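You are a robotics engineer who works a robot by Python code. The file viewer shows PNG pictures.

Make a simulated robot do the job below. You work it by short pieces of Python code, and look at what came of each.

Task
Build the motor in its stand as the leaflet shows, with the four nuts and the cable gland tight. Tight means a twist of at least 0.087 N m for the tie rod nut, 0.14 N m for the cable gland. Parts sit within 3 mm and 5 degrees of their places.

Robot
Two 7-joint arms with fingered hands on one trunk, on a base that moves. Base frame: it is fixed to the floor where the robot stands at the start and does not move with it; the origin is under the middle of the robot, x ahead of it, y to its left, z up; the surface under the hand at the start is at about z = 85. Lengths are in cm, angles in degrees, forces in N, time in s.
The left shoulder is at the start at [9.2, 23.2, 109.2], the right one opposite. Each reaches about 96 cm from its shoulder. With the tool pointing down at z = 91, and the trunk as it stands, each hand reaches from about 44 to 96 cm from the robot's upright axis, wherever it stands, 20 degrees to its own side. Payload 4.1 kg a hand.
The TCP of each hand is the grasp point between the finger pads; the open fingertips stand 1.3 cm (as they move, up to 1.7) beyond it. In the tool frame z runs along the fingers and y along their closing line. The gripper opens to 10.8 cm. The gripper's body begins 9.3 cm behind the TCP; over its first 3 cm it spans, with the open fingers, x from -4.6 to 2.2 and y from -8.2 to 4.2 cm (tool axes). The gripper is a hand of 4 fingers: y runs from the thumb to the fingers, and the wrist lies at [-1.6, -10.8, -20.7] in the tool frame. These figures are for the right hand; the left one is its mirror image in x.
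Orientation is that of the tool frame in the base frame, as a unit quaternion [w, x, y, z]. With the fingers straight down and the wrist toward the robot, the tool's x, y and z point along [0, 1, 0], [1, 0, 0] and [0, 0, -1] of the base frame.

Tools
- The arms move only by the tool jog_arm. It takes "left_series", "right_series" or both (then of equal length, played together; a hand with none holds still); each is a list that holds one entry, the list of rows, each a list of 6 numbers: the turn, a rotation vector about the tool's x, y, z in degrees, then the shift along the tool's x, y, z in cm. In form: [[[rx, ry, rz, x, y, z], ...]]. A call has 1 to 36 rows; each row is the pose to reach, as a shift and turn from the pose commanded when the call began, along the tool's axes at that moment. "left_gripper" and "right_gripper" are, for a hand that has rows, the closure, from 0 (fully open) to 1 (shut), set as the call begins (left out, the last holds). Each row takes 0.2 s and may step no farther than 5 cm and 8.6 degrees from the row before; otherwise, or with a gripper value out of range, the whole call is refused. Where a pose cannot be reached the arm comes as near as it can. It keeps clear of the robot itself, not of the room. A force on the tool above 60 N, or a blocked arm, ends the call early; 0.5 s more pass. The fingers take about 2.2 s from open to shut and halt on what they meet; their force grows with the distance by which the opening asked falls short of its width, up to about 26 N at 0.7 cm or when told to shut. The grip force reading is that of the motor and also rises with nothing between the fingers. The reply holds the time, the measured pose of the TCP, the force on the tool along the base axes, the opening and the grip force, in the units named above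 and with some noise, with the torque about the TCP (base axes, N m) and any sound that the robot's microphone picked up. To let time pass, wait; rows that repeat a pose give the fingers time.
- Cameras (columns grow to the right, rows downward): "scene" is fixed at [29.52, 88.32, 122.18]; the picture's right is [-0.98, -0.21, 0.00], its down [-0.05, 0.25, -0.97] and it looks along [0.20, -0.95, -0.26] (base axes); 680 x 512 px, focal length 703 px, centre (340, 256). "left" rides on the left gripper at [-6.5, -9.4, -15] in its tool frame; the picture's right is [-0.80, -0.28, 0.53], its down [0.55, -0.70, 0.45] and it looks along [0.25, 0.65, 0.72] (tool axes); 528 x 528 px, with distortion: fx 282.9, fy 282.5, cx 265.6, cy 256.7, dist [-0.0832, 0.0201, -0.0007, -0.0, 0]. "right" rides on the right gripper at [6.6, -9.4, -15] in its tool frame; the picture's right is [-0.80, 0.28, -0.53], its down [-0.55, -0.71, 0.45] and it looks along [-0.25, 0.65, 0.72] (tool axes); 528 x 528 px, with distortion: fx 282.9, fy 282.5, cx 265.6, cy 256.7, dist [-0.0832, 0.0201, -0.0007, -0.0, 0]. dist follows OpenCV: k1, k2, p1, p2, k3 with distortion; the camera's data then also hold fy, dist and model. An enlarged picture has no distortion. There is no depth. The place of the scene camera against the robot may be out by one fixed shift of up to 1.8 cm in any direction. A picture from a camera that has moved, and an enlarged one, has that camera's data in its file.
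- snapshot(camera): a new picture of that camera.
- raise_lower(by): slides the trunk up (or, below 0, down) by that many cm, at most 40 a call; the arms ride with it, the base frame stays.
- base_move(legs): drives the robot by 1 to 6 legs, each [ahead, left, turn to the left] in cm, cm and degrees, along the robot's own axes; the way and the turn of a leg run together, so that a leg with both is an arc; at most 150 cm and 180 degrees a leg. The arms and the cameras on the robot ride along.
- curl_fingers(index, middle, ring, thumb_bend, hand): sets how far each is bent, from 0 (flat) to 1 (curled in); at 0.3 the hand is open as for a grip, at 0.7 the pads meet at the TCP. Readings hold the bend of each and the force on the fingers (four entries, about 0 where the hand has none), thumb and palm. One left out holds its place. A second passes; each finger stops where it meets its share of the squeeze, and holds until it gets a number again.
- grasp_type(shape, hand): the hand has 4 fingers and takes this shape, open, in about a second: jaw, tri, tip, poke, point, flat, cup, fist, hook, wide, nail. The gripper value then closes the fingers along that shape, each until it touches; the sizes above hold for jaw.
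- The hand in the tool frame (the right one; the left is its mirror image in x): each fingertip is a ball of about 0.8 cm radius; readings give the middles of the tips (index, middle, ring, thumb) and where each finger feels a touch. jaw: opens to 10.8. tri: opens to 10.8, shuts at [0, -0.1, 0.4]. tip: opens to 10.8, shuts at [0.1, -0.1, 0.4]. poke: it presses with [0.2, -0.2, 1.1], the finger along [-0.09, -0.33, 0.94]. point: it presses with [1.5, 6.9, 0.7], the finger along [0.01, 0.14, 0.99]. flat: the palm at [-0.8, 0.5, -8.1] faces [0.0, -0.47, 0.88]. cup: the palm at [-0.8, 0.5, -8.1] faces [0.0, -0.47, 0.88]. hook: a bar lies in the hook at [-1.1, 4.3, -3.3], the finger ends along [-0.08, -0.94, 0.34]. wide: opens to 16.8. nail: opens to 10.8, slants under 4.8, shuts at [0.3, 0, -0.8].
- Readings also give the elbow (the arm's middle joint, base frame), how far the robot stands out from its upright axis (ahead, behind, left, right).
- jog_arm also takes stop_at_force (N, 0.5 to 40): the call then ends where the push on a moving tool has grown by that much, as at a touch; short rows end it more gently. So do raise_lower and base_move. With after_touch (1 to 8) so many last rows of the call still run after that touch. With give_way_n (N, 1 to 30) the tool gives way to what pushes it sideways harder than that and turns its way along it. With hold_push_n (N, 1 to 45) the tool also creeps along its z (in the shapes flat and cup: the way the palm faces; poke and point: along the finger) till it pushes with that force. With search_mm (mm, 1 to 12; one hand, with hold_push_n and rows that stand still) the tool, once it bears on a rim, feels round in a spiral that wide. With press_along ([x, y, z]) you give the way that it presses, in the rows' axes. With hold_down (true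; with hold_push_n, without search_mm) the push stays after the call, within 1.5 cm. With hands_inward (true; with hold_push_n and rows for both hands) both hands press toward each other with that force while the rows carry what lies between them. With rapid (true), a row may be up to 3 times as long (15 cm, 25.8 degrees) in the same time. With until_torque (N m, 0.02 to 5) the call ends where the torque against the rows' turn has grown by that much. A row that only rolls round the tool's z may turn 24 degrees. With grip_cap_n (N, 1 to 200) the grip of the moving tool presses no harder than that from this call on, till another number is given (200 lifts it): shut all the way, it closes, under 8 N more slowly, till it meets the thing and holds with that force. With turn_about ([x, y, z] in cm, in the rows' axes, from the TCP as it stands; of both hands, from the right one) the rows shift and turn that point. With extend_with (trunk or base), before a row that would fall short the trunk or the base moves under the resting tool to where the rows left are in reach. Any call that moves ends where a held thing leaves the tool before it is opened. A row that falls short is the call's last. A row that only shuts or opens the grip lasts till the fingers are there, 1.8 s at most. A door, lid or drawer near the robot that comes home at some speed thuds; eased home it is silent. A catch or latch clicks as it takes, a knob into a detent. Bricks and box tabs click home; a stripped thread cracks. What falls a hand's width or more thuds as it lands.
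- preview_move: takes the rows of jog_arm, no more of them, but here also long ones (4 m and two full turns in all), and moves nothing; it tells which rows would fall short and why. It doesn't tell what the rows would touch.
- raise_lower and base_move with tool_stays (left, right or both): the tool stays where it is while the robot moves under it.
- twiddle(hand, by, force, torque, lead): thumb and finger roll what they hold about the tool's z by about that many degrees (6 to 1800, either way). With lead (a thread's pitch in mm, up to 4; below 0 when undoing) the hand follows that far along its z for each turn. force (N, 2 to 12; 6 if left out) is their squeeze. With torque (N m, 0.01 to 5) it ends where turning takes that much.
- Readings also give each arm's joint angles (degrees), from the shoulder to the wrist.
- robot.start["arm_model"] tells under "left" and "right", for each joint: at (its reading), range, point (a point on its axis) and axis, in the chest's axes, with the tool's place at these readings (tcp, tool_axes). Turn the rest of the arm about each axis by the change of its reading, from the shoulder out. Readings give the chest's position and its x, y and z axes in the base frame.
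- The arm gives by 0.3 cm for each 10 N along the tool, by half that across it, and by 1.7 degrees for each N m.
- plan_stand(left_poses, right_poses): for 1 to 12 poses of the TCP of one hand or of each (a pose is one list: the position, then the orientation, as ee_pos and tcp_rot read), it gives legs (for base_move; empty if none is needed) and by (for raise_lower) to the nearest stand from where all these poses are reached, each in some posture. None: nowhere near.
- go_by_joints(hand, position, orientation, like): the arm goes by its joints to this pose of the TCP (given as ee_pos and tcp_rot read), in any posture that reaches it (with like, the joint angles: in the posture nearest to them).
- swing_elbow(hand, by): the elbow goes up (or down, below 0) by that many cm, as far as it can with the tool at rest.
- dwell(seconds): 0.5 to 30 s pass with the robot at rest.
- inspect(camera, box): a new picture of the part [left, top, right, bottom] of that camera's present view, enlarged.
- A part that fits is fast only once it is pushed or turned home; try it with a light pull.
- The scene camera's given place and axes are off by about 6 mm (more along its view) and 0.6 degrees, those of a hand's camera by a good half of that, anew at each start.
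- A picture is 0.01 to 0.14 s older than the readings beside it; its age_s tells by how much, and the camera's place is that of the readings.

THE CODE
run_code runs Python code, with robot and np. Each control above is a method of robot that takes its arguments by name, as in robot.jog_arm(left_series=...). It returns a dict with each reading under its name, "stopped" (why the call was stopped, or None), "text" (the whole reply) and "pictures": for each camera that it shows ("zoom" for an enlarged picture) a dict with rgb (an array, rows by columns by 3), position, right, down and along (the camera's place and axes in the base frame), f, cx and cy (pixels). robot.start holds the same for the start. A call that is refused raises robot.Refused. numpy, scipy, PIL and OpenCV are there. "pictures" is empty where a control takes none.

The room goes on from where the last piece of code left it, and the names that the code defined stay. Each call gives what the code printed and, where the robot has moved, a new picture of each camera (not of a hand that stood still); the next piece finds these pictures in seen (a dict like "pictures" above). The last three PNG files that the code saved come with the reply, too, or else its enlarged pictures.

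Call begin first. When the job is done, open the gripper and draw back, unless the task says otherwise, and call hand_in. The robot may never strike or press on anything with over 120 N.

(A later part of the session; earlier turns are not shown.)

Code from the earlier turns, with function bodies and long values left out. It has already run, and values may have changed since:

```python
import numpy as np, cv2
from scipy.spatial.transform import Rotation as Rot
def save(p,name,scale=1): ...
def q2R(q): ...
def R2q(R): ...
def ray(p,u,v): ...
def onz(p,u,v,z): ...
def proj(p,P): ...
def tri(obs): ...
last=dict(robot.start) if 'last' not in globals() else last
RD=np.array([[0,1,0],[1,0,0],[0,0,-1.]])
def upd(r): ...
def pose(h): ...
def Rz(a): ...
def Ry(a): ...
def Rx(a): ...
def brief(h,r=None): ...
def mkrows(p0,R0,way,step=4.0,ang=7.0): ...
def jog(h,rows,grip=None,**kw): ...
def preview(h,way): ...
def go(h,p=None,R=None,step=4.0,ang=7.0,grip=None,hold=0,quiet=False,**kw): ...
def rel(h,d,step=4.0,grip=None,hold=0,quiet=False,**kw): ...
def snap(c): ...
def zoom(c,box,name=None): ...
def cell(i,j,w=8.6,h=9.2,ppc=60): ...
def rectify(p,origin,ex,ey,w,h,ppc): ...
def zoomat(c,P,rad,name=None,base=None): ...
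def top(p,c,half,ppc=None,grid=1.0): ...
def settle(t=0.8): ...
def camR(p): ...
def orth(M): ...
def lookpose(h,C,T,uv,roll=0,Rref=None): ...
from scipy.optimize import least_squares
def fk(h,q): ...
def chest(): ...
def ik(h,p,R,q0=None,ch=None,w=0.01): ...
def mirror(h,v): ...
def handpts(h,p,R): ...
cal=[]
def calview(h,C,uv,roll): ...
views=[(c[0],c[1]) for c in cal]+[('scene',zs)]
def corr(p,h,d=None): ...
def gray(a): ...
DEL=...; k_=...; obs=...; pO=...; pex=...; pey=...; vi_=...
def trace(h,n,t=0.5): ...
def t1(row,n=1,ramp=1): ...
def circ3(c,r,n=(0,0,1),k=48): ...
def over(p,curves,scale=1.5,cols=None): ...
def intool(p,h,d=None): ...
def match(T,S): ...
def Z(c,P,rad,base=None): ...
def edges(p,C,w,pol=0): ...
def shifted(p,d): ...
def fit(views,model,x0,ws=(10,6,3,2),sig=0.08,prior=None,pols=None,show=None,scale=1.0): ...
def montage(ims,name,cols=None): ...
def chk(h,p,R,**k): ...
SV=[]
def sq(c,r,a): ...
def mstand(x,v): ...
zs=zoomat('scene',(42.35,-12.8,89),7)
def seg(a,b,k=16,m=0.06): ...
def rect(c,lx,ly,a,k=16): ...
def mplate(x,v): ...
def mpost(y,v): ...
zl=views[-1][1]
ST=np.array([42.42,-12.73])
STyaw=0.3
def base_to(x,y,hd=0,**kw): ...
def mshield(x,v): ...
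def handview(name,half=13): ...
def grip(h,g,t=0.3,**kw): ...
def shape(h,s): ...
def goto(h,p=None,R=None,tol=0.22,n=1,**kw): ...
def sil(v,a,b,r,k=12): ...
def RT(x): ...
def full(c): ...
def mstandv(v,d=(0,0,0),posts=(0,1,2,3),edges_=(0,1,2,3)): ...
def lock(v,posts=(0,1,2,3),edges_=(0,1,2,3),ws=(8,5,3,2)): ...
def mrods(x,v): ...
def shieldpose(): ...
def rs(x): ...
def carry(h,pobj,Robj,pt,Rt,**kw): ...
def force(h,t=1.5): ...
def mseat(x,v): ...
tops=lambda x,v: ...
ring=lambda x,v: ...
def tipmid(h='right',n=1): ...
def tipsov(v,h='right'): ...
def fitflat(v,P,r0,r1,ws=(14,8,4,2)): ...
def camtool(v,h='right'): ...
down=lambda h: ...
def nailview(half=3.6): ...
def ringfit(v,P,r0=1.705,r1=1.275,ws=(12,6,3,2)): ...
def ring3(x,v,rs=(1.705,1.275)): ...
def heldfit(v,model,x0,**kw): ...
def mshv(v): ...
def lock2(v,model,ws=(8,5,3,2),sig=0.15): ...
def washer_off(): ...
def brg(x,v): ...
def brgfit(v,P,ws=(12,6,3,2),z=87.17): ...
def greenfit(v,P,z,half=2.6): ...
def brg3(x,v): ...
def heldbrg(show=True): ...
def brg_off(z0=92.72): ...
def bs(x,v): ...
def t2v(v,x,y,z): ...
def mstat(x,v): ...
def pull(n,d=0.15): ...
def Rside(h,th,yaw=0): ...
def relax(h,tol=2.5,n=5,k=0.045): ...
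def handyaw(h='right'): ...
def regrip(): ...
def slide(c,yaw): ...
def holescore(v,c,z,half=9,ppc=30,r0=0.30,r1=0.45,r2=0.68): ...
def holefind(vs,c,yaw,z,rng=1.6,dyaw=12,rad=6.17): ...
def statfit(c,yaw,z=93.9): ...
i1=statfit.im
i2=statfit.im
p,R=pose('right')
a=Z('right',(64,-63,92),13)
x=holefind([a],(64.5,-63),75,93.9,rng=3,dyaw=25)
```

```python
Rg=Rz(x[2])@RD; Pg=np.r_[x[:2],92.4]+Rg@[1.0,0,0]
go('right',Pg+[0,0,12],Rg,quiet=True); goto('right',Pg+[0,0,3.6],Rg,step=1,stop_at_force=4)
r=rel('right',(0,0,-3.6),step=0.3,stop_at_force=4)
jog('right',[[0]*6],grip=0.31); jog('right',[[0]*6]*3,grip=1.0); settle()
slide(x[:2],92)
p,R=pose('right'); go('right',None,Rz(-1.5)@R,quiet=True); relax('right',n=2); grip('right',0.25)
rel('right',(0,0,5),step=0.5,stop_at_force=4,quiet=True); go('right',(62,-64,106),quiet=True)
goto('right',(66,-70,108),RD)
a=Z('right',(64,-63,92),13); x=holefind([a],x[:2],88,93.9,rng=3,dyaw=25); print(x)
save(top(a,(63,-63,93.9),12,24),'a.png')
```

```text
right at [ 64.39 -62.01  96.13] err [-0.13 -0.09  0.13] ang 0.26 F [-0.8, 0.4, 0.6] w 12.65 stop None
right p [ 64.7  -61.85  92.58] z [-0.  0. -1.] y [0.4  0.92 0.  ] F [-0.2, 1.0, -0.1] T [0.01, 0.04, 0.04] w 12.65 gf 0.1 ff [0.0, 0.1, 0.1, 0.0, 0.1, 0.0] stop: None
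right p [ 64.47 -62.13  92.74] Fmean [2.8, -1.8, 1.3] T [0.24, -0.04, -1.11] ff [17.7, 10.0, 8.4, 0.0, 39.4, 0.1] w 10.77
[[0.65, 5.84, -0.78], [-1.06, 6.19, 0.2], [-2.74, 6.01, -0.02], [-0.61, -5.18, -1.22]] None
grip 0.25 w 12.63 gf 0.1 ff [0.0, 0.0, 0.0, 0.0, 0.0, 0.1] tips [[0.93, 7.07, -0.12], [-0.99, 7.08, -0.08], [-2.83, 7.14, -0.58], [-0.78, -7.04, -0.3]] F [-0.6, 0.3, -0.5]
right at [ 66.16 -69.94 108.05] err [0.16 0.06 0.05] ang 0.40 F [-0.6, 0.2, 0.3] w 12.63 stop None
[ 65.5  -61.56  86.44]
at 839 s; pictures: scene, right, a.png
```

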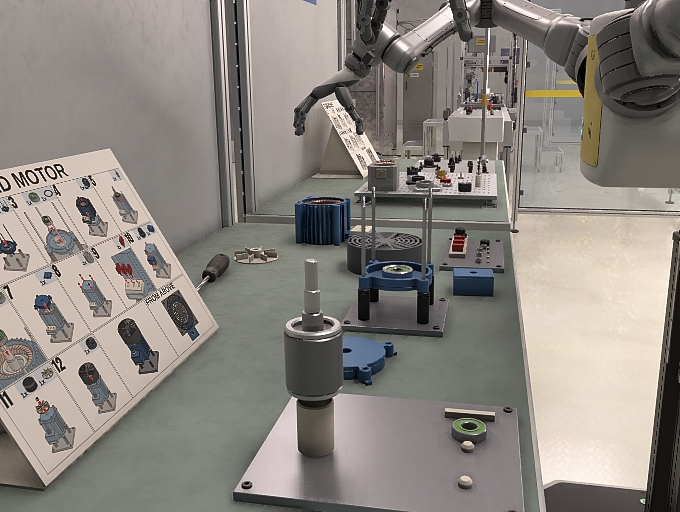

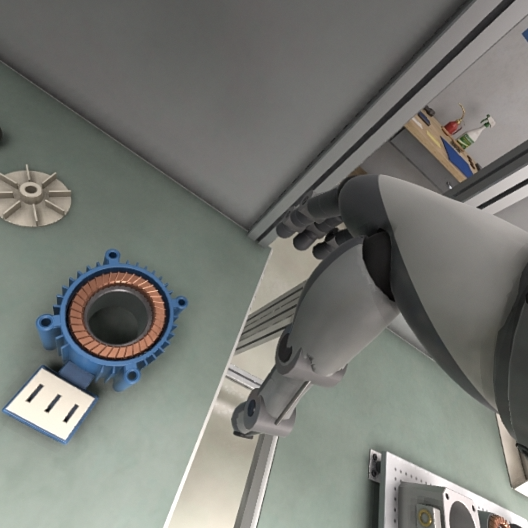

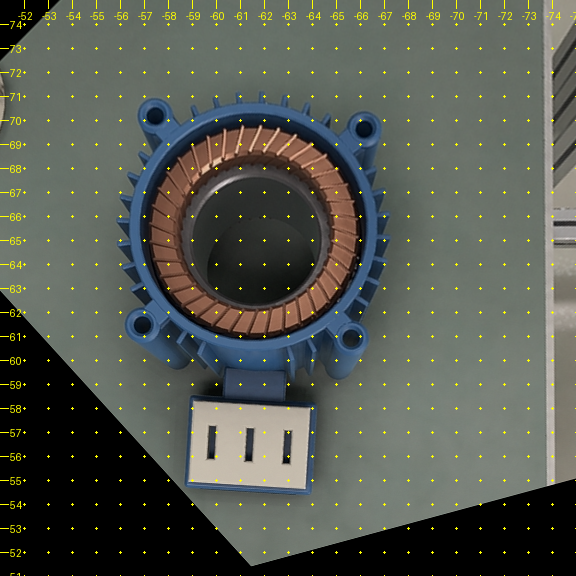

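```python
v=full('right'); print('pegboard corner',onz(v,383,452,88),'housing',onz(v,400,483,98))
SC=np.r_[x[:2],91.55]; SY=x[2]-90; TH=70
def gpose(h,c=None,yaw=None,back=0):
    c=SC if c is None else np.array(c,float); yaw=SY if yaw is None else yaw
    R=Rside(h,TH,yaw); return c+Rz(yaw)@[0,3.9 if h=='left' else -3.9,0]-R[:,2]*back,R
def segd(P,a,b):
    t=np.clip((P-a)@(b-a)/((b-a)@(b-a)),0,1); return np.linalg.norm(P-(a+t*(b-a)))
for ch in [(-8,-64,122),(-8,-64,132),(-12,-66,128),(-4,-66,135)]:
    for h in ['left','right']:
        q,e,m,pts=ik(h,*gpose(h),q0=[40,45,-50,100,50,-25,80],ch=ch)
        print(ch,h,q.round(),round(e,2),round(m),'elbow',pts[3].round(),'wrist',pts[5].round(),'rod dist %.1f'%min(segd(np.array([38.1,-17.05,z]),pts[3],pts[5]) for z in (95,100,104.3)))
```

```text
pegboard corner [  67.08 -105.91   88.  ] housing [ 61.57 -96.84  98.  ]
(-8, -64, 122) left [ 41.  38. -43.  85.  91. -23.  40.] 0.0 59 elbow [ 26. -21. 101.] wrist [ 56. -37.  97.] rod dist 9.4
(-8, -64, 122) right [ 35.  30. -41.  90.  51. -22.  72.] 0.0 53 elbow [  24. -102.   96.] wrist [ 53. -85.  97.] rod dist 69.4
(-8, -64, 132) left [ 35.  26. -31.  69.  99. -33.  13.] 0.0 49 elbow [ 24. -27. 105.] wrist [ 56. -37.  97.] rod dist 14.0
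(-8, -64, 132) right [ 38.  30. -56.  77.  65.  -5.  62.] 0.0 53 elbow [  25. -102.  107.] wrist [ 53. -85.  97.] rod dist 69.4
(-12, -66, 128) left [ 41.  26. -28.  63. 101. -38.  12.] 0.0 49 elbow [ 23. -30. 104.] wrist [ 56. -37.  97.] rod dist 15.8
(-12, -66, 128) right [ 45.  28. -57.  72.  69.  -7.  63.] 0.0 51 elbow [  25. -102.  106.] wrist [ 53. -85.  97.] rod dist 69.4
(-4, -66, 135) left [ 29.  28. -30.  74. 100. -32.  11.] 0.0 51 elbow [ 24. -27. 106.] wrist [ 56. -37.  97.] rod dist 13.9
(-4, -66, 135) right [ 30.  25. -50.  80.  54.  -8.  63.] 0.0 48 elbow [  25. -102.  106.] wrist [ 53. -85.  97.] rod dist 69.4
at 839 s; pictures: none, as the robot has not moved
```

```python
lib9=r'''
def go2(T,step=3.0,ang=6.0,grip=None,hold=0,quiet=False,**kw):
    P={h:pose(h) for h in T}; n=1
    for h,(p,R) in T.items(): n=max(n,len(mkrows(*P[h],[(p,R)],step,ang)))
    n=min(n,36-hold); a={}
    for h,(p,R) in T.items():
        p0,R0=P[h]; rv=np.degrees(Rot.from_matrix(R0.T@R).as_rotvec()); d=R0.T@(np.array(p)-p0)
        rows=[[float(c) for c in np.r_[rv,d]*i/n] for i in range(1,n+1)]; a[h+'_series']=[rows+[rows[-1]]*hold]
        if grip is not None: a[h+'_gripper']=float(grip)
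    r=upd(robot.jog_arm(**a,**kw))
    if not quiet:
        for h in T: brief(h)
    return r
BH=['left','right']
def rel2(d,rv=(0,0,0),about=None,**kw):
    dR=Rot.from_rotvec(np.radians(rv)).as_matrix(); c=np.mean([pose(h)[0] for h in BH],0) if about is None else np.array(about,float)
    return go2({h:(c+dR@(pose(h)[0]-c)+np.array(d,float),dR@pose(h)[1]) for h in BH},**kw)
def force2(t=1.0):
    r=settle(t)
    for h in BH: print(h,pose(h)[0],'F',r[h+'_mean force'],'T',r[h+'_torque'],'ff',r[h+'_finger forces'],'w',r[h+'_gripper_width'],'touch',r.get(h+'_touch'))
    F=sum(np.array(r[h+'_mean force']) for h in BH); print('sum',F); return F
'''
open('lib9.py','w').write(lib9); exec(lib9)
go('right',(60,-72,114),quiet=True)
upd(robot.raise_lower(by=8)); base_to(-8,-65)
shape('left','wide'); jog('left',[[0]*6],grip=0.27); jog('right',[[0]*6],grip=0.27)
T={h:(gpose(h,back=7)[0]+[0,0,24],gpose(h)[1]) for h in BH}
for h in BH: print(preview(h,[T[h]])[:150])
go2(T); settle()
for h in BH: print(last[h+'_joint angles'],last[h+'_elbow'])
```

```text
base [-8.02, -65.14, -0.0] None
every row is in reach
left fingertips at the last pose, as now bent (base frame): [[73.0, -51.8, 118.9], [73.0, -51.2, 117.1], [73.2, -50.3, 115.6], [
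every row is in reach
right fingertips at the last pose, as now bent (base frame): [[71.8, -72.2, 118.9], [71.8, -72.8, 117.1], [71.8, -73.8, 115.6], 
left p [ 66.26 -51.11 118.34] z [-0.06 -0.94 -0.35] y [ 1.   -0.06  0.  ] F [-0.4, 0.0, -0.9] T [-0.03, 0.0, 0.0] w 12.35 gf 0.1 ff [0.0, 0.1, 0.0, 0.1, 0.1, 0.0] stop: None
right p [ 65.03 -72.06 118.03] z [ 0.06  0.94 -0.34] y [ 1.   -0.06 -0.  ] F [0.2, -0.1, 0.7] T [0.0, 0.04, 0.0] w 12.19 gf 0.1 ff [0.0, 0.1, 0.1, 0.0, 0.0, 0.0] stop: None
[57.1, 61.6, -50.5, 98.4, 105.9, -23.2, 51.5] [26.22, -13.5, 124.34]
[59.2, 58.8, -65.8, 105.1, 32.1, -13.4, 125.5] [28.03, -115.35, 123.32]
at 852 s; pictures: scene, right, left
```

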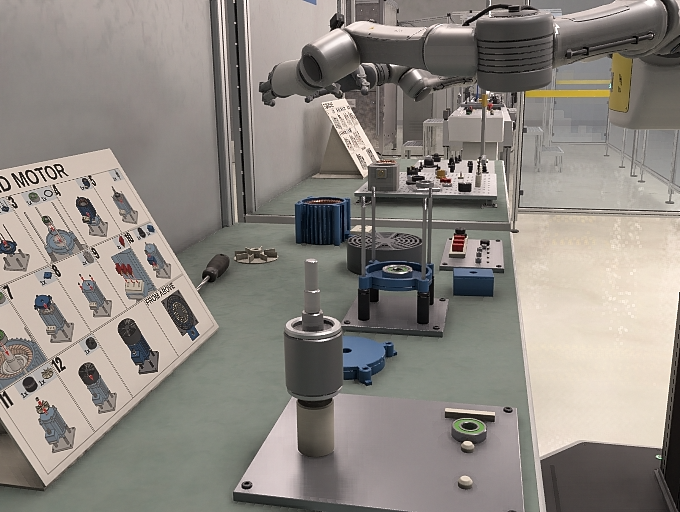

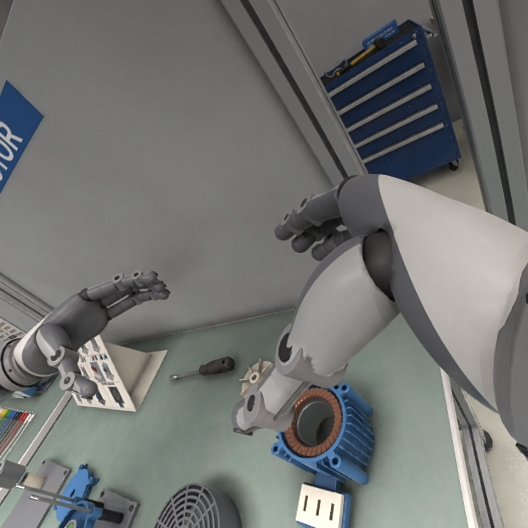

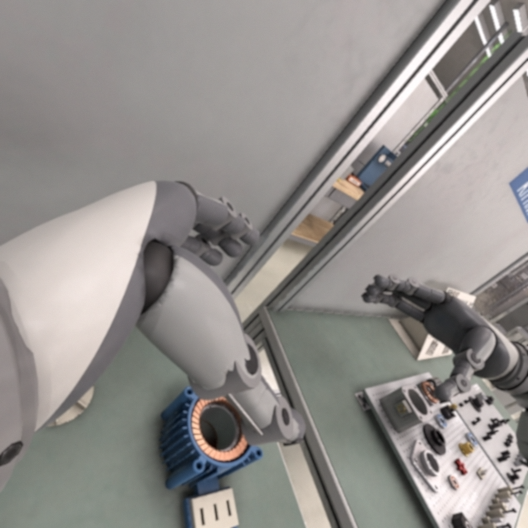

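```python
def armdist(h,P):
    cp,cR=chest(); pts=fk(h,last[h+'_joint angles'])[2]@cR.T+cp
    return min(segd(np.array(q),pts[3],pts[5]) for q in P)
RODS=[np.r_[q[:2],z] for q in sq(np.r_[ST,0],6.15,STyaw) for z in (94,99,104.3)]
def tgt(dz,back=0): return {h:(gpose(h,back=back)[0]+[0,0,dz],gpose(h)[1]) for h in BH}
for dz in [22,15,9]:
    r=go2(tgt(dz),step=1.2,quiet=True,stop_at_force=6); settle(0.5); d=armdist('left',RODS); print(dz,last['left_elbow'],last['right_elbow'],'rod dist %.1f'%d,r['stopped'])
    if d<9 or r['stopped']: break
aL=Z('left',np.r_[SC[:2],93],10); aR=Z('right',np.r_[SC[:2],93],10)
hs=[circ3(q,0.4) for q in sq(np.r_[SC[:2],93.9],6.17,SY)]
montage([over(aL,hs,1),over(aR,hs,1),over(Z('scene',SC+[0,0,4],12),hs,1)],'a.png')
```

```text
22 [28.56, -15.92, 122.79] [30.31, -110.38, 117.37] rod dist 17.9 None
15 [28.11, -17.24, 118.82] [28.45, -108.87, 112.72] rod dist 13.9 None
9 [27.31, -19.47, 113.85] [27.06, -107.21, 108.79] rod dist 10.4 None
at 865 s; pictures: scene, right, left, a.png
```

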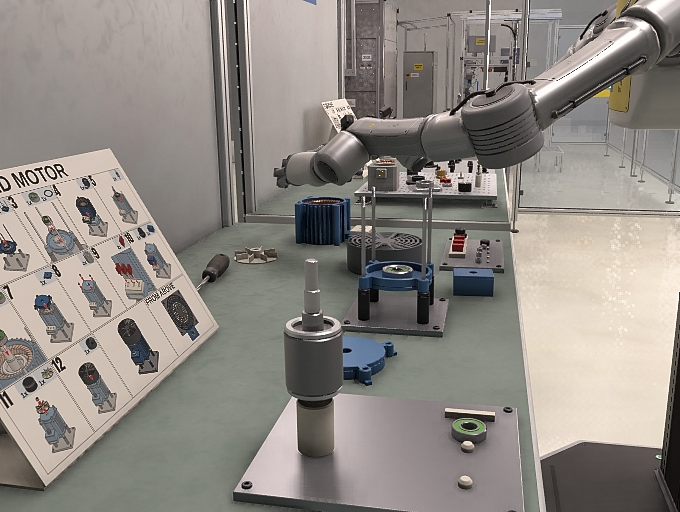

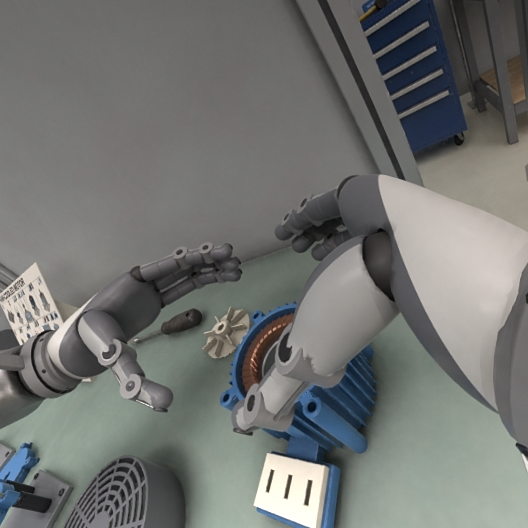

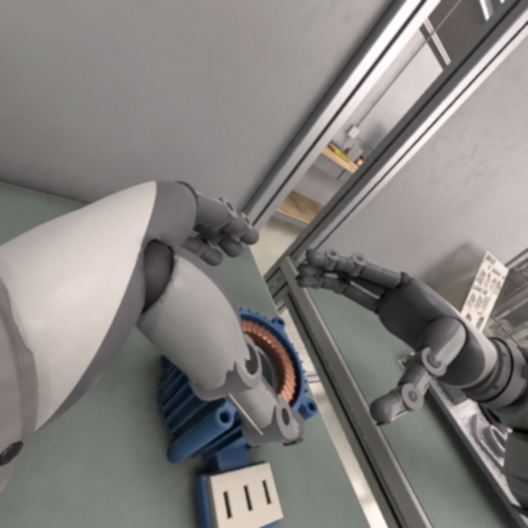

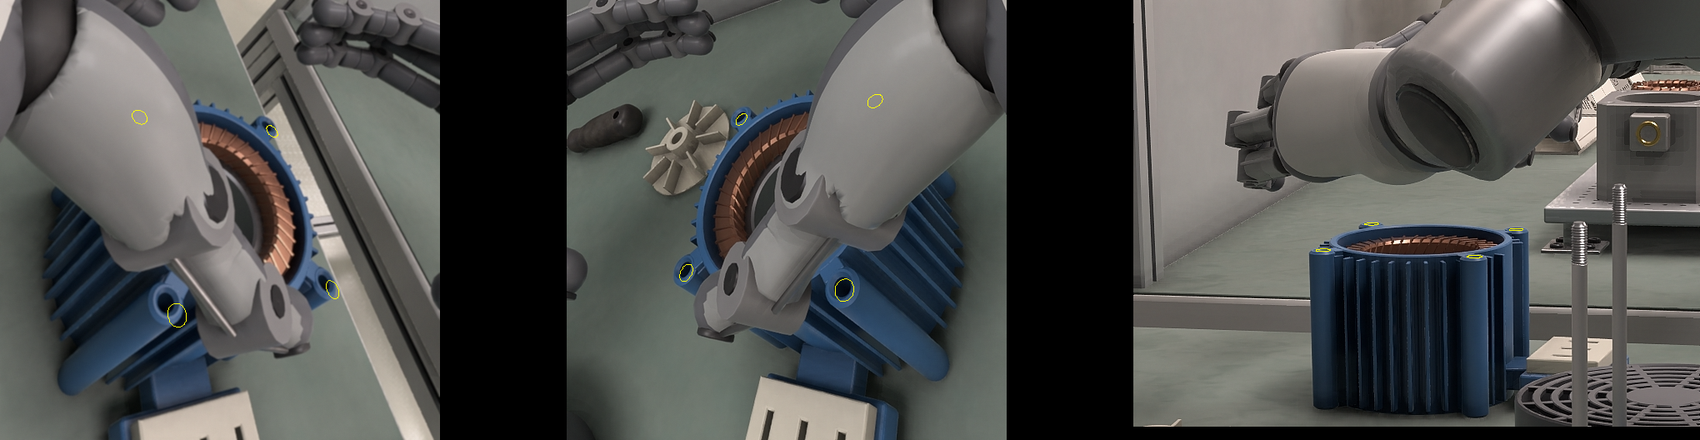

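```python
tips=np.array(last['left_fingertips']); ims=[]
zl1=zoom('left',[195,190,305,300]); zl2=zoom('left',[230,370,340,480])
for z_ in (zl1,zl2):
    cs=[];cols=[]
    q0=intool(z_,'left',np.zeros(6)); q1=intool(z_,'left')
    im=over(q0,[circ3(t,0.7,t-q0['position']) for t in tips],1,[(255,0,0)]*4); q1['rgb']=im
    ims.append(over(q1,[circ3(t,0.7,t-q1['position']) for t in tips],1))
p,R=pose('left'); T=p+tips@R.T; v=Z('right',p,9)
ims.append(over(v,[circ3(t,0.7,t-v['position']) for t in T],1))
montage(ims,'a.png'); print(DEL)
```

```text
{'left': array([-0.29,  0.57,  0.19, -0.4 , -0.29, -0.11]), 'right': array([ 0.05, -0.01,  0.11, -0.36,  0.54, -0.45]), 'scene': array([ 0.23, -0.22,  0.51,  0.27,  0.82,  0.04])}
at 865 s; pictures: a.png
```

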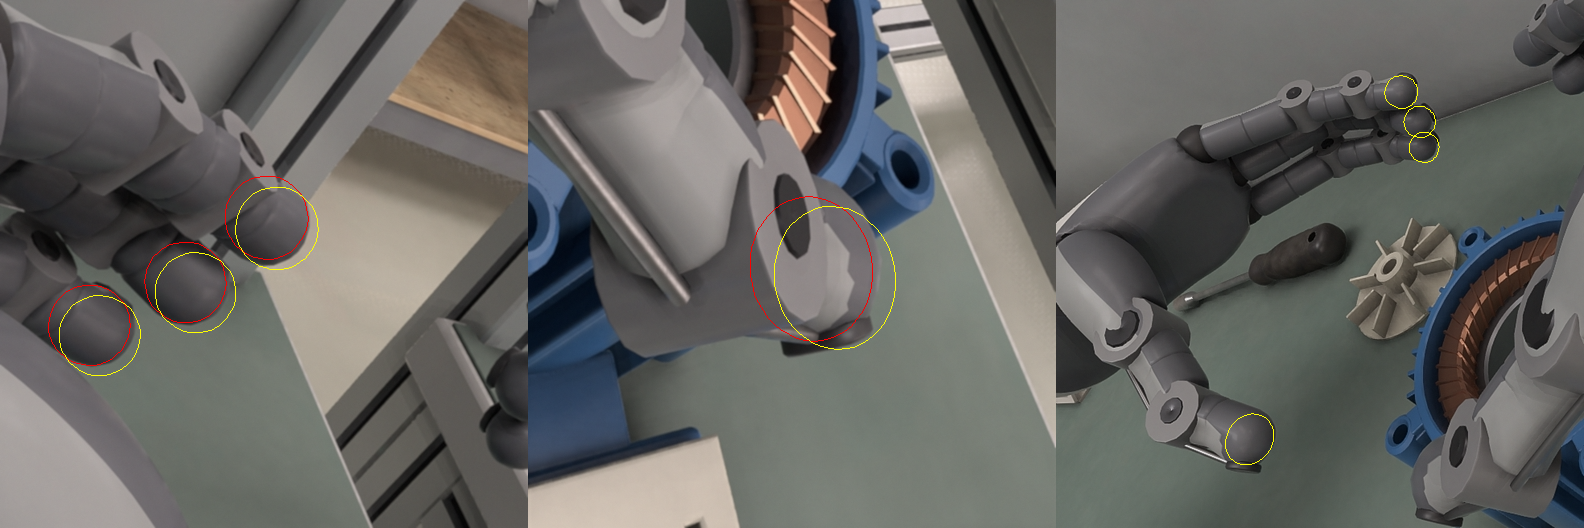

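```python
def uncorr(p,h):
    d=DEL[h]; R2=camR(p); R=R2@Rot.from_rotvec(np.radians(d[:3])).as_matrix().T; q=dict(p); q['position']=np.array(p['position'])-R@d[3:6]; q['right'],q['down'],q['along']=R.T; q.pop('_f',None); return q
# stator holes seen now
def holepix(v,guess,z=93.9):
    out=[]
    for k,q in guess:
        f=holescore(v,q[:2],z,half=2.5); g=np.linspace(-0.9,0.9,61); X,Y=np.meshgrid(q[0]+g,q[1]+g); S=f(np.stack([X,Y],-1)); i=np.unravel_index(S.argmax(),S.shape)
        out.append((k,proj(v,(X[i],Y[i],z)))); 
    return out
P4s=sq(np.r_[SC[:2],93.9],6.17,SY)
hl=holepix(aL,[(k,P4s[k]) for k in (1,2,3)]); hr=holepix(aR,[(k,P4s[k]) for k in (0,1,2)]); ha=holepix(a,[(k,P4s[k]) for k in range(4)])
SVW=[('left',uncorr(aL,'left'),hl),('right',uncorr(aR,'right'),hr),('right',uncorr(a,'right'),ha)]
tipobs=[('left',zl1,tips[0],(271,224)),('left',zl1,tips[1],(188,284)),('left',zl1,tips[2],(93,326))]
sel=np.arange(0,len(pts_:=np.unique(k_)),6); keep=np.isin(k_,sel)&(vi_<len(cal)); ob=obs[keep]; vv=ob[:,0].astype(int); kk=np.searchsorted(sel,ob[:,1].astype(int)); nv=len(cal)
Xs=np.array([tri([(corr(views[int(o[0])][1],views[int(o[0])][0]),o[2],o[3]) for o in ob[kk==j]])[0] for j in range(len(sel))])
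def jit(p,t): return corr(p,None,t)
def res(x):
    D={'left':x[:6],'right':x[6:12]}; J=x[12:12+6*(nv+3)].reshape(-1,6); X=x[12+6*(nv+3):-4].reshape(-1,3); s=x[-4:]; out=[]
    for i in range(nv):
        m_=vv==i; h,p=views[i]; out.append((proj(jit(corr(p,h,D[h]),J[i]),X[kk[m_]])-ob[m_,2:]).ravel()/0.4)
    Q=sq(s[:3],6.17,s[3])
    for i,(h,p,hs_) in enumerate(SVW):
        for k,uv in hs_: out.append((proj(jit(corr(p,h,D[h]),J[nv+i]),Q[k])-uv)/2.5)
    for h,z_,t,uv in tipobs: out.append((proj(intool(z_,h,D[h]),t)-uv)/5)
    return np.concatenate(out+[(J/[.04,.04,.04,.08,.08,.08]).ravel(),x[:12]/0.35,[(s[2]-93.9)/0.1]])
x0=np.r_[np.zeros(6),DEL['right'],np.zeros(6*(nv+3)),Xs.ravel(),SC[:2],93.9,SY]
s=least_squares(res,x0,max_nfev=12); print(s.x[:6],s.x[6:12],s.x[-4:],'cost',s.cost,len(s.fun)); J=s.x[12:12+6*(nv+3)].reshape(-1,6); print(J.std(0),J[-3:])
C=np.linalg.inv(s.jac.T@s.jac); print(np.sqrt(np.diag(C))[:12])
```

```text
[ 0.01 -0.03  0.02  0.06  0.01 -0.24] [-0.13 -0.1   0.03 -0.27  0.37 -0.43] [ 65.66 -61.5   93.9   -3.59] cost 32.00931504980812 703
[0.01 0.01 0.02 0.04 0.05 0.05] [[-0.    0.   -0.    0.04  0.01 -0.01]
 [-0.    0.   -0.    0.    0.03  0.  ]
 [ 0.01  0.    0.   -0.   -0.05  0.02]]
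[0.06 0.05 0.06 0.04 0.04 0.06 0.06 0.05 0.06 0.06 0.06 0.06]
at 865 s; pictures: none, as the robot has not moved
```

```python
SVraw=[uncorr(v,v['cam']) for v in SV]
DELold=dict(DEL); DEL['left']=s.x[:6].copy(); DEL['right']=s.x[6:12].copy(); SC[:2]=s.x[-4:-2]; SY=s.x[-1]
Xl=s.x[12+6*(nv+3):-4].reshape(-1,3)
SV=[corr(v,v['cam']) for v in SVraw]
x=fit(SV,mplate,[42.43,-12.73,86.07,14.87,0.3,86.31,9.17,0.5],ws=(6,4,3,2),sig=0.05); print(x,fit.shifts)
xst=x.copy()
pk=[((893,678),lambda h:xst[:3]+Rz(xst[4])@[-xst[3]/2,xst[3]/2,0]),((943,410),lambda h:xst[:3]+Rz(xst[4])@[-xst[3]/2,-xst[3]/2,0])]
for k,uv in zip([0,1,2],[(101,593),(840,637),(891,407)]): pk.append((uv,lambda h,k=k:sq([xst[0],xst[1],h[0]],xst[6],xst[4])[k]))
for k,uv in zip([0,1,2,3],[(238,319),(733,345),(777,208),(318,186)]): pk.append((uv,lambda h,k=k:sq([xst[0],xst[1],h[1]],6.15,xst[4])[k]))
# washer's second place as seen by the scene camera, and leaflet points
zs2=uncorr(Z('scene',(38.5,20.8,87),1),'scene')
G0=gray(rectify(corr(views[0][1],'right',DELold['right']),pO,pex,pey,20,20,30)); zlc=corr(zl,'scene',DELold['scene']); G1=gray(rectify(zlc,pO,pex,pey,20,20,30)); lo=[]
for j,k in enumerate(sel):
    u,v=pts[k] if False else (None,None)
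def rs(t):
    q=corr(zs,'scene',t[:6]); return np.r_[np.concatenate([proj(q,f(t[6:]))-((np.array(uv)+.5)/1.5-.5) for uv,f in pk]),t[:3]/0.6,t[3:6]/0.8]
s2=least_squares(rs,np.r_[DELold['scene'],86.35,90.9]); print(s2.x,np.abs(s2.fun).max())
```

```text
[ 42.41 -12.75  86.2   14.78   0.41  86.45   9.12   0.5 ] [[-0.09  0.03 -0.01]
 [ 0.02 -0.01  0.05]
 [ 0.02 -0.03 -0.01]
 [-0.05 -0.01  0.04]
 [ 0.09  0.02 -0.07]]
[ 0.25 -0.34  0.55  0.5   0.72  0.11 86.52 91.  ] 0.9158543382630197
at 865 s; pictures: 1128_zoom.png
```

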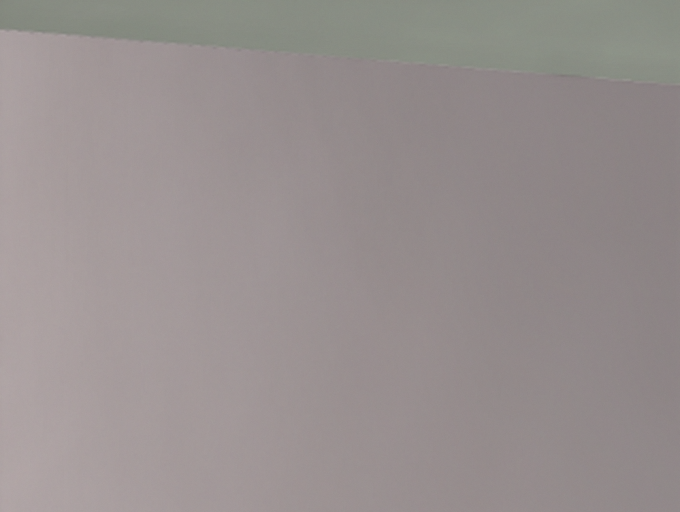

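```python
for dz in [6,3,0]:
    r=go2(tgt(dz),step=0.4,quiet=True,stop_at_force=4); settle(0.5); d=armdist('left',RODS); print(dz,last['left_elbow'],last['right_elbow'],'rod dist %.1f'%d,r['stopped'])
    if d<8.5 or r['stopped']: break
for h in BH: print(pose(h)[0]-gpose(h)[0])
montage([full('left'),full('right'),Z('scene',SC+[-8,12,3],16)],'a.png')
```

```text
6 [26.58, -20.68, 111.01] [26.76, -105.73, 106.73] rod dist 9.6 None
3 [25.87, -22.33, 108.61] [25.99, -104.83, 105.69] rod dist 10.1 None
0 [25.15, -23.95, 106.31] [25.48, -103.41, 104.38] rod dist 11.0 None
[-0.13  0.17  0.05]
[ 0.13 -0.05  0.07]
at 873 s; pictures: scene, right, left, a.png
```

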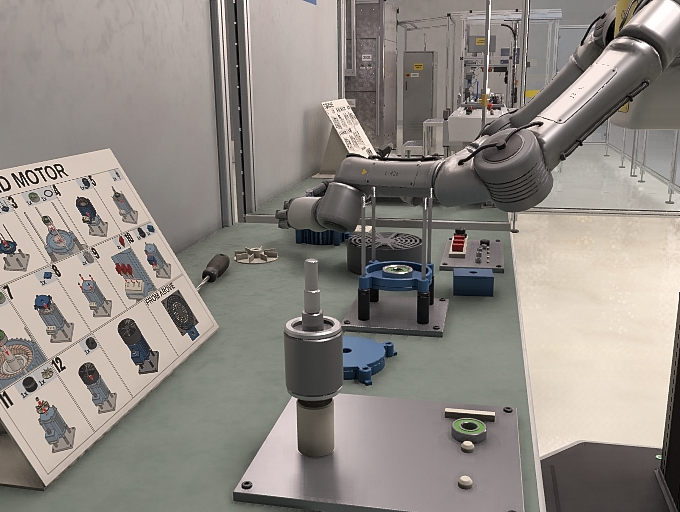

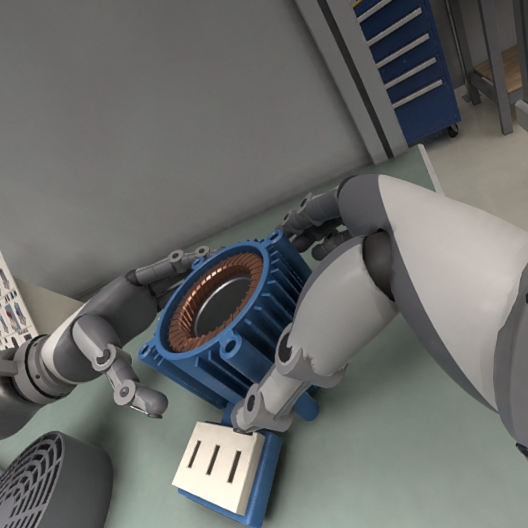

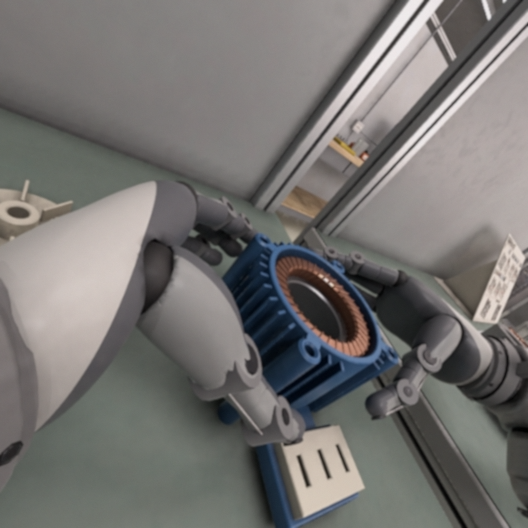

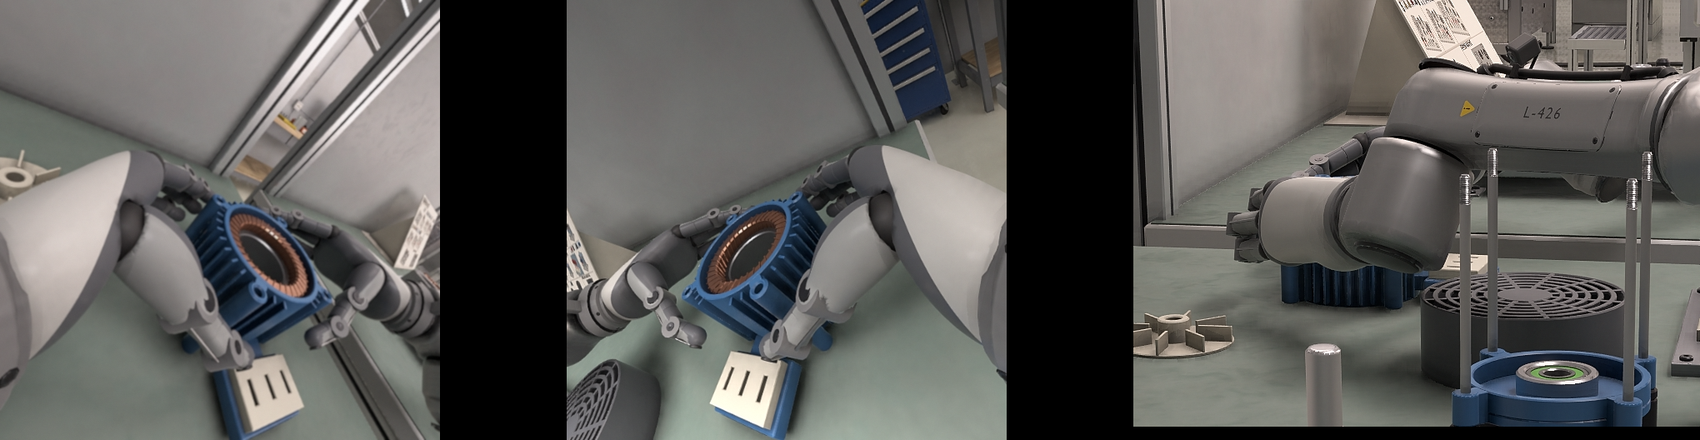

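```python
def grip2(g,n=2,**kw):
    return upd(robot.jog_arm(left_series=[[[0]*6]*n],right_series=[[[0]*6]*n],left_gripper=g,right_gripper=g,**kw))
grip2(0.35,1); force2(0.6); grip2(1.0,4,grip_cap_n=200); force2()
for i in range(7):
    r=rel2((0,0,0.25),step=0.13,quiet=True); r1=settle(0.6)
    print([ (h,pose(h)[0][2],r1[h+'_mean force'],r1[h+'_gripper_width']) for h in BH],r['stopped'])
    if r['stopped']: break
force2()
montage([Z('left',SC,11),Z('right',SC,11),Z('scene',SC+[0,0,-2],9)],'a.png')
```

```text
left [ 65.78 -57.35  91.64] F [2.18, 0.5, 0.69] T [0.0, -0.03, 0.02] ff [2.9, 0.1, 0.1, 0.0, 0.0, 0.0] w 10.89 touch [[-1.03, 5.14, -1.06], None, None, None]
right [ 65.59 -65.5   91.62] F [0.92, -0.63, -0.29] T [0.04, 0.03, -0.03] ff [3.2, 0.0, 0.0, 0.0, 0.6, 0.1] w 10.12 touch [[0.95, 4.92, -1.35], None, None, [-0.63, -5.3, -0.31]]
sum [ 3.1  -0.13  0.4 ]
left [ 65.98 -57.18  91.59] F [2.99, 3.17, 1.31] T [-0.08, 0.06, 0.25] ff [19.9, 7.0, 0.5, 0.0, 22.5, 0.0] w 10.48 touch [[-1.07, 5.03, -0.96], [0.98, 5.2, 0.36], [2.63, 4.97, 0.5], [0.63, -5.1, 0.22]]
right [ 65.56 -65.5   91.57] F [2.56, -2.0, 0.78] T [-0.09, 0.28, 0.3] ff [18.2, 5.9, 4.1, 0.1, 25.9, 0.0] w 9.66 touch [[0.9, 5.13, -0.76], [-1.02, 4.87, 0.23], [-2.67, 4.97, 0.11], [-0.64, -5.23, -0.41]]
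sum [5.55 1.17 2.09]
[('left', np.float64(91.58), [4.18, 2.99, -4.85], 10.39), ('right', np.float64(91.65), [2.73, -0.85, -3.72], 9.65)] None
[('left', np.float64(91.73), [3.08, 3.08, -8.72], 10.38), ('right', np.float64(91.66), [0.39, -2.97, -8.79], 9.61)] None
[('left', np.float64(91.72), [3.34, 4.48, -10.02], 10.38), ('right', np.float64(91.83), [-0.91, -3.87, -12.8], 9.47)] None
[('left', np.float64(91.88), [1.96, 3.51, -11.87], 10.3), ('right', np.float64(91.88), [-1.91, -3.24, -15.58], 9.44)] None
[('left', np.float64(92.08), [2.68, 4.45, -12.48], 10.32), ('right', np.float64(92.18), [-2.46, -4.62, -15.74], 9.45)] None
[('left', np.float64(92.39), [2.13, 4.83, -12.7], 10.32), ('right', np.float64(92.33), [-2.07, -4.74, -15.73], 9.45)] None
[('left', np.float64(92.69), [2.53, 4.71, -13.01], 10.31), ('right', np.float64(92.52), [-2.19, -4.28, -15.7], 9.4)] None
left [ 65.96 -57.2   92.69] F [1.82, 4.53, -12.68] T [0.0, -0.05, 0.15] ff [14.3, 7.3, 0.8, 0.1, 20.3, 0.0] w 10.31 touch [[-0.99, 4.99, -0.4], [0.88, 5.2, 0.57], [2.57, 4.98, 0.56], [0.63, -5.03, 0.28]]
right [ 65.47 -65.58  92.52] F [-2.02, -4.35, -15.22] T [-0.02, -0.2, -0.07] ff [14.6, 4.8, 4.6, 0.1, 25.4, 0.0] w 9.4 touch [[0.94, 4.96, -0.55], [-0.98, 4.8, 0.16], [-2.63, 4.87, 0.14], [-0.71, -5.24, -0.3]]
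sum [ -0.2    0.18 -27.9 ]
at 889 s; pictures: scene, right, left, a.png
```

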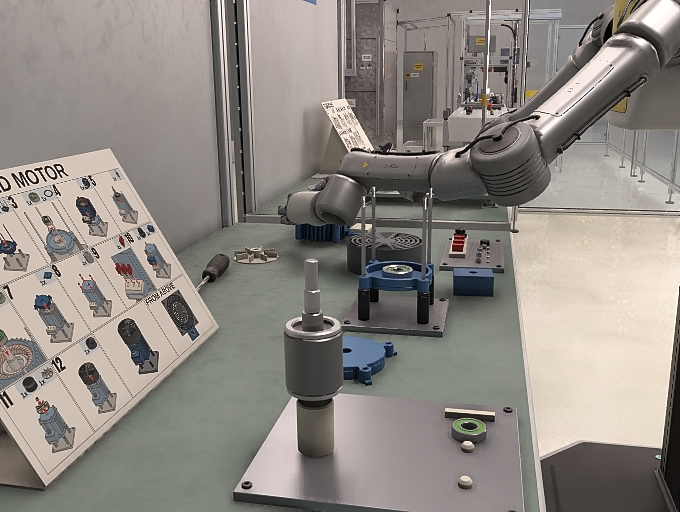

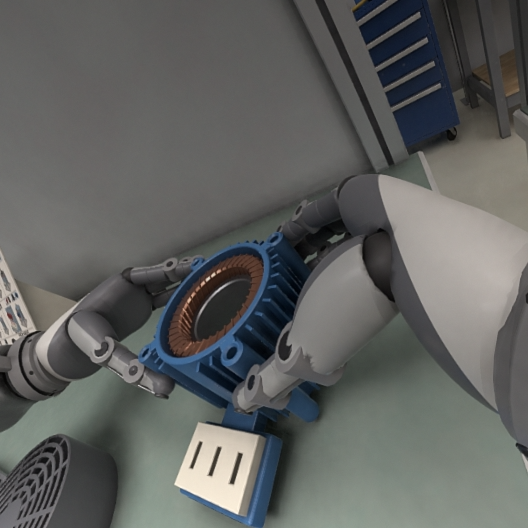

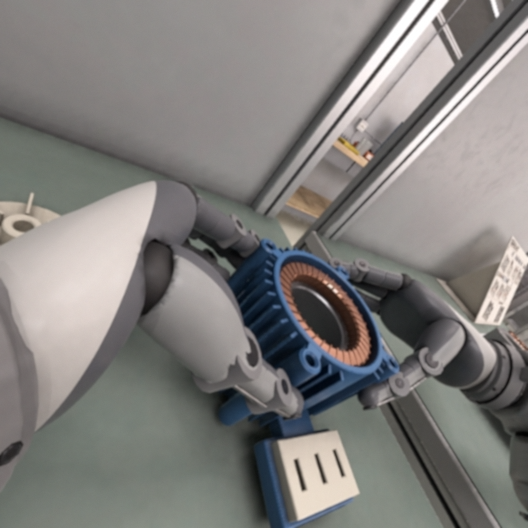

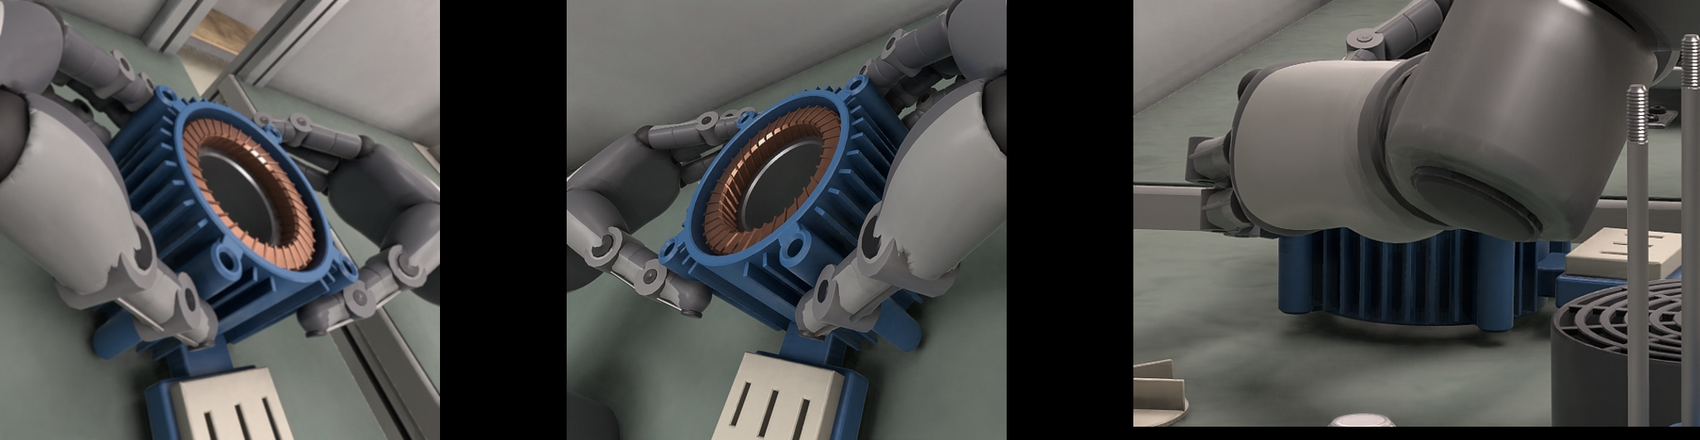

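```python
def arc(r,a0,a1,z=0,n=30): t=np.radians(np.linspace(a0,a1,n)); return np.c_[r*np.cos(t),r*np.sin(t),z+0*t]
P4=sq([0,0,0],6.17,0)
def mstat6(x,v):
    R=RT(x[3:6]); T=lambda C: x[:3]+np.asarray(C)@R.T; out=[]
    if v['cam']=='scene':
        for k in (0,1): out+=sil(v,T(P4[k]+[0,0,-8.4]),T(P4[k]+[0,0,-6.4]),0.75,6)
        return out
    for k in range(4): out.append(T(circ3(P4[k]+[0,0,-0.13],0.37,k=12)))
    out.append(T(arc(4.72,-110,110) if False else arc(4.72,0,360,n=72)))
    out+=[T(s_) for s_ in rect([-x[6],0,-x[7]],x[8],x[9],0,8)]
    return out
def statpose(x0,ws=(9,6,4,2),vs=None,show='a.png',free=False):
    vs=vs or [Z(h,x0[:3]+[-3,0,-2.5],11) for h in BH]
    x=fit(vs,mstat6,x0,ws=ws,sig=0.06,prior=[1,1,1,3,3,3]+([0.3]*4 if free else [0.003]*4),show=show,scale=1.3); statpose.vs=[shifted(v,d) for v,d in zip(vs,fit.shifts)]; print(x,fit.shifts.round(2).tolist()); return x
xs=statpose(np.r_[SC[0]+0.1,SC[1],94.8,0,0,SY,8.8,5.75,4.0,5.7],ws=(16,12,8,5,3,2),free=True)
def inhand(x,h,v): p,R=camtool(v,h); return R.T@(x[:3]-p)
i0=[inhand(xs,h,v) for h,v in zip(BH,statpose.vs)]
settle(10)
xs2=statpose(xs,show=None); print([inhand(xs2,h,v)-i for h,v,i in zip(BH,statpose.vs,i0)]); force2()
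```

```text
[ 65.52 -61.77  94.73   0.51  -1.79  -4.37   8.96   5.88   4.06   5.88] [[0.04, -0.04, 0.08], [-0.04, 0.04, -0.08]]
[ 65.54 -61.74  94.6   -0.27  -1.77  -4.5    8.96   5.88   4.06   5.88] [[0.0, -0.01, -0.01], [-0.0, 0.01, 0.02]]
[array([ 0.01,  0.09, -0.01]), array([-0.04,  0.01,  0.05])]
left [ 65.93 -57.21  92.66] F [0.42, 4.45, -13.12] T [0.01, -0.07, 0.21] ff [11.7, 9.2, 0.3, 0.0, 20.5, 0.1] w 10.33 touch [[-0.97, 5.09, -0.23], [0.9, 5.35, 0.74], None, [0.61, -5.0, 0.26]]
right [ 65.58 -65.69  92.59] F [-0.6, -4.47, -15.17] T [0.0, -0.21, -0.22] ff [14.7, 5.2, 5.3, 0.1, 24.3, 0.0] w 9.46 touch [[0.99, 4.94, -0.71], [-0.93, 4.89, 0.35], [-2.61, 5.01, 0.19], [-0.61, -5.38, -0.22]]
sum [ -0.18  -0.02 -28.29]
at 900 s; pictures: scene, a.png
```

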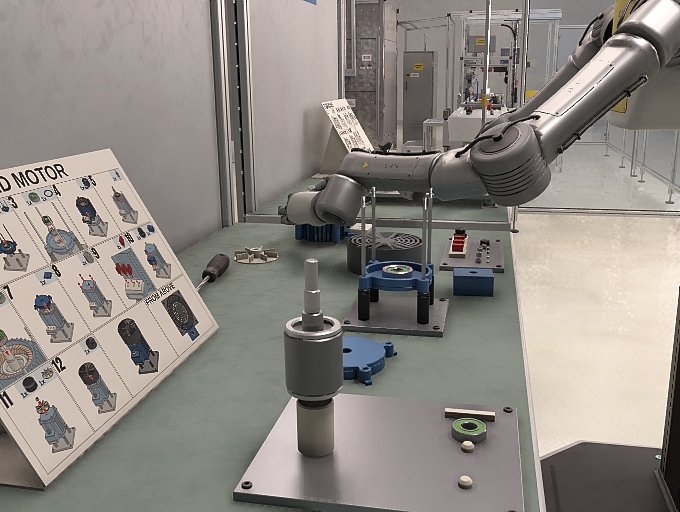

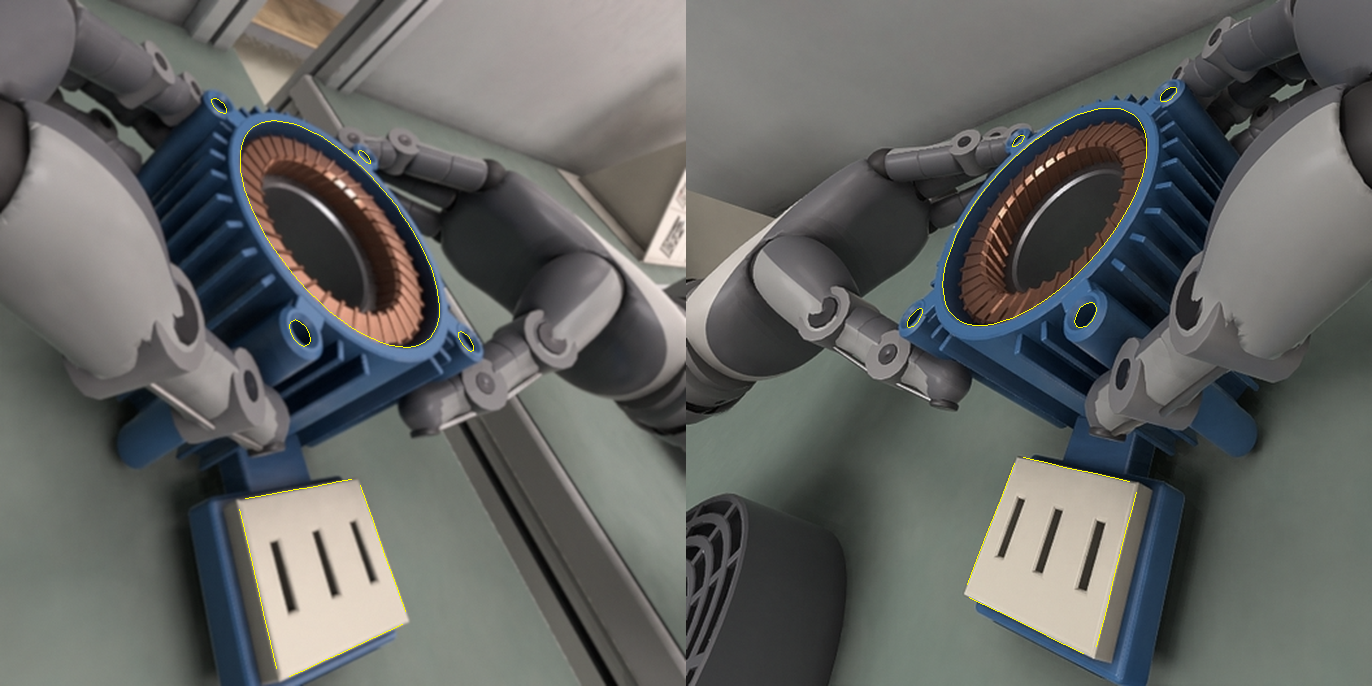

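```python
def carry2(x,pt,rt=(0,0,None),**kw):
    Rt=RT([rt[0],rt[1],STyaw if rt[2] is None else rt[2]]); dR=Rt@RT(x[3:6]).T
    return rel2(np.array(pt)-x[:3],np.degrees(Rot.from_matrix(dR).as_rotvec()),about=x[:3],**kw)
r=carry2(xs2,xs2[:3]+[0,0,4],step=0.3,ang=0.5,quiet=True); print(r['stopped'])
r=rel2((-3,-2,17),step=0.6,quiet=True); print(r['stopped']); force2()
xs=statpose(np.r_[xs2[:3]+[-3,-2,21],0,0,STyaw,xs2[6:]],ws=(16,10,6,3,2)); print([inhand(xs,h,v)-i for h,v,i in zip(BH,statpose.vs,i0)])
print(last['left_elbow'],last['right_elbow'])
```

```text
None
None
left [ 62.73 -59.08 114.13] F [0.77, 2.66, -13.83] T [0.05, -0.11, 0.17] ff [10.0, 9.0, 0.4, 0.0, 18.6, 0.0] w 10.34 touch [[-0.91, 5.18, -0.14], [0.86, 5.31, 0.74], [2.5, 4.78, 0.6], [0.59, -4.89, 0.42]]
right [ 62.81 -67.71 114.17] F [-0.76, -2.58, -14.81] T [-0.04, -0.15, -0.08] ff [14.0, 5.4, 4.3, 0.0, 23.9, 0.0] w 9.51 touch [[0.98, 4.94, -0.57], [-1.02, 4.93, 0.3], [-2.59, 5.06, 0.34], [-0.54, -5.18, -0.09]]
sum [  0.01   0.08 -28.64]
[ 62.69 -63.73 116.02   0.15  -1.09  -0.28   8.96   5.88   4.06   5.88] [[0.01, -0.09, -0.05], [-0.01, 0.09, 0.05]]
[array([0.18, 0.1 , 0.21]), array([-0.25,  0.06,  0.2 ])]
[25.01, -17.82, 112.52] [29.28, -113.41, 121.44]
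at 910 s; pictures: scene, right, left, a.png
```

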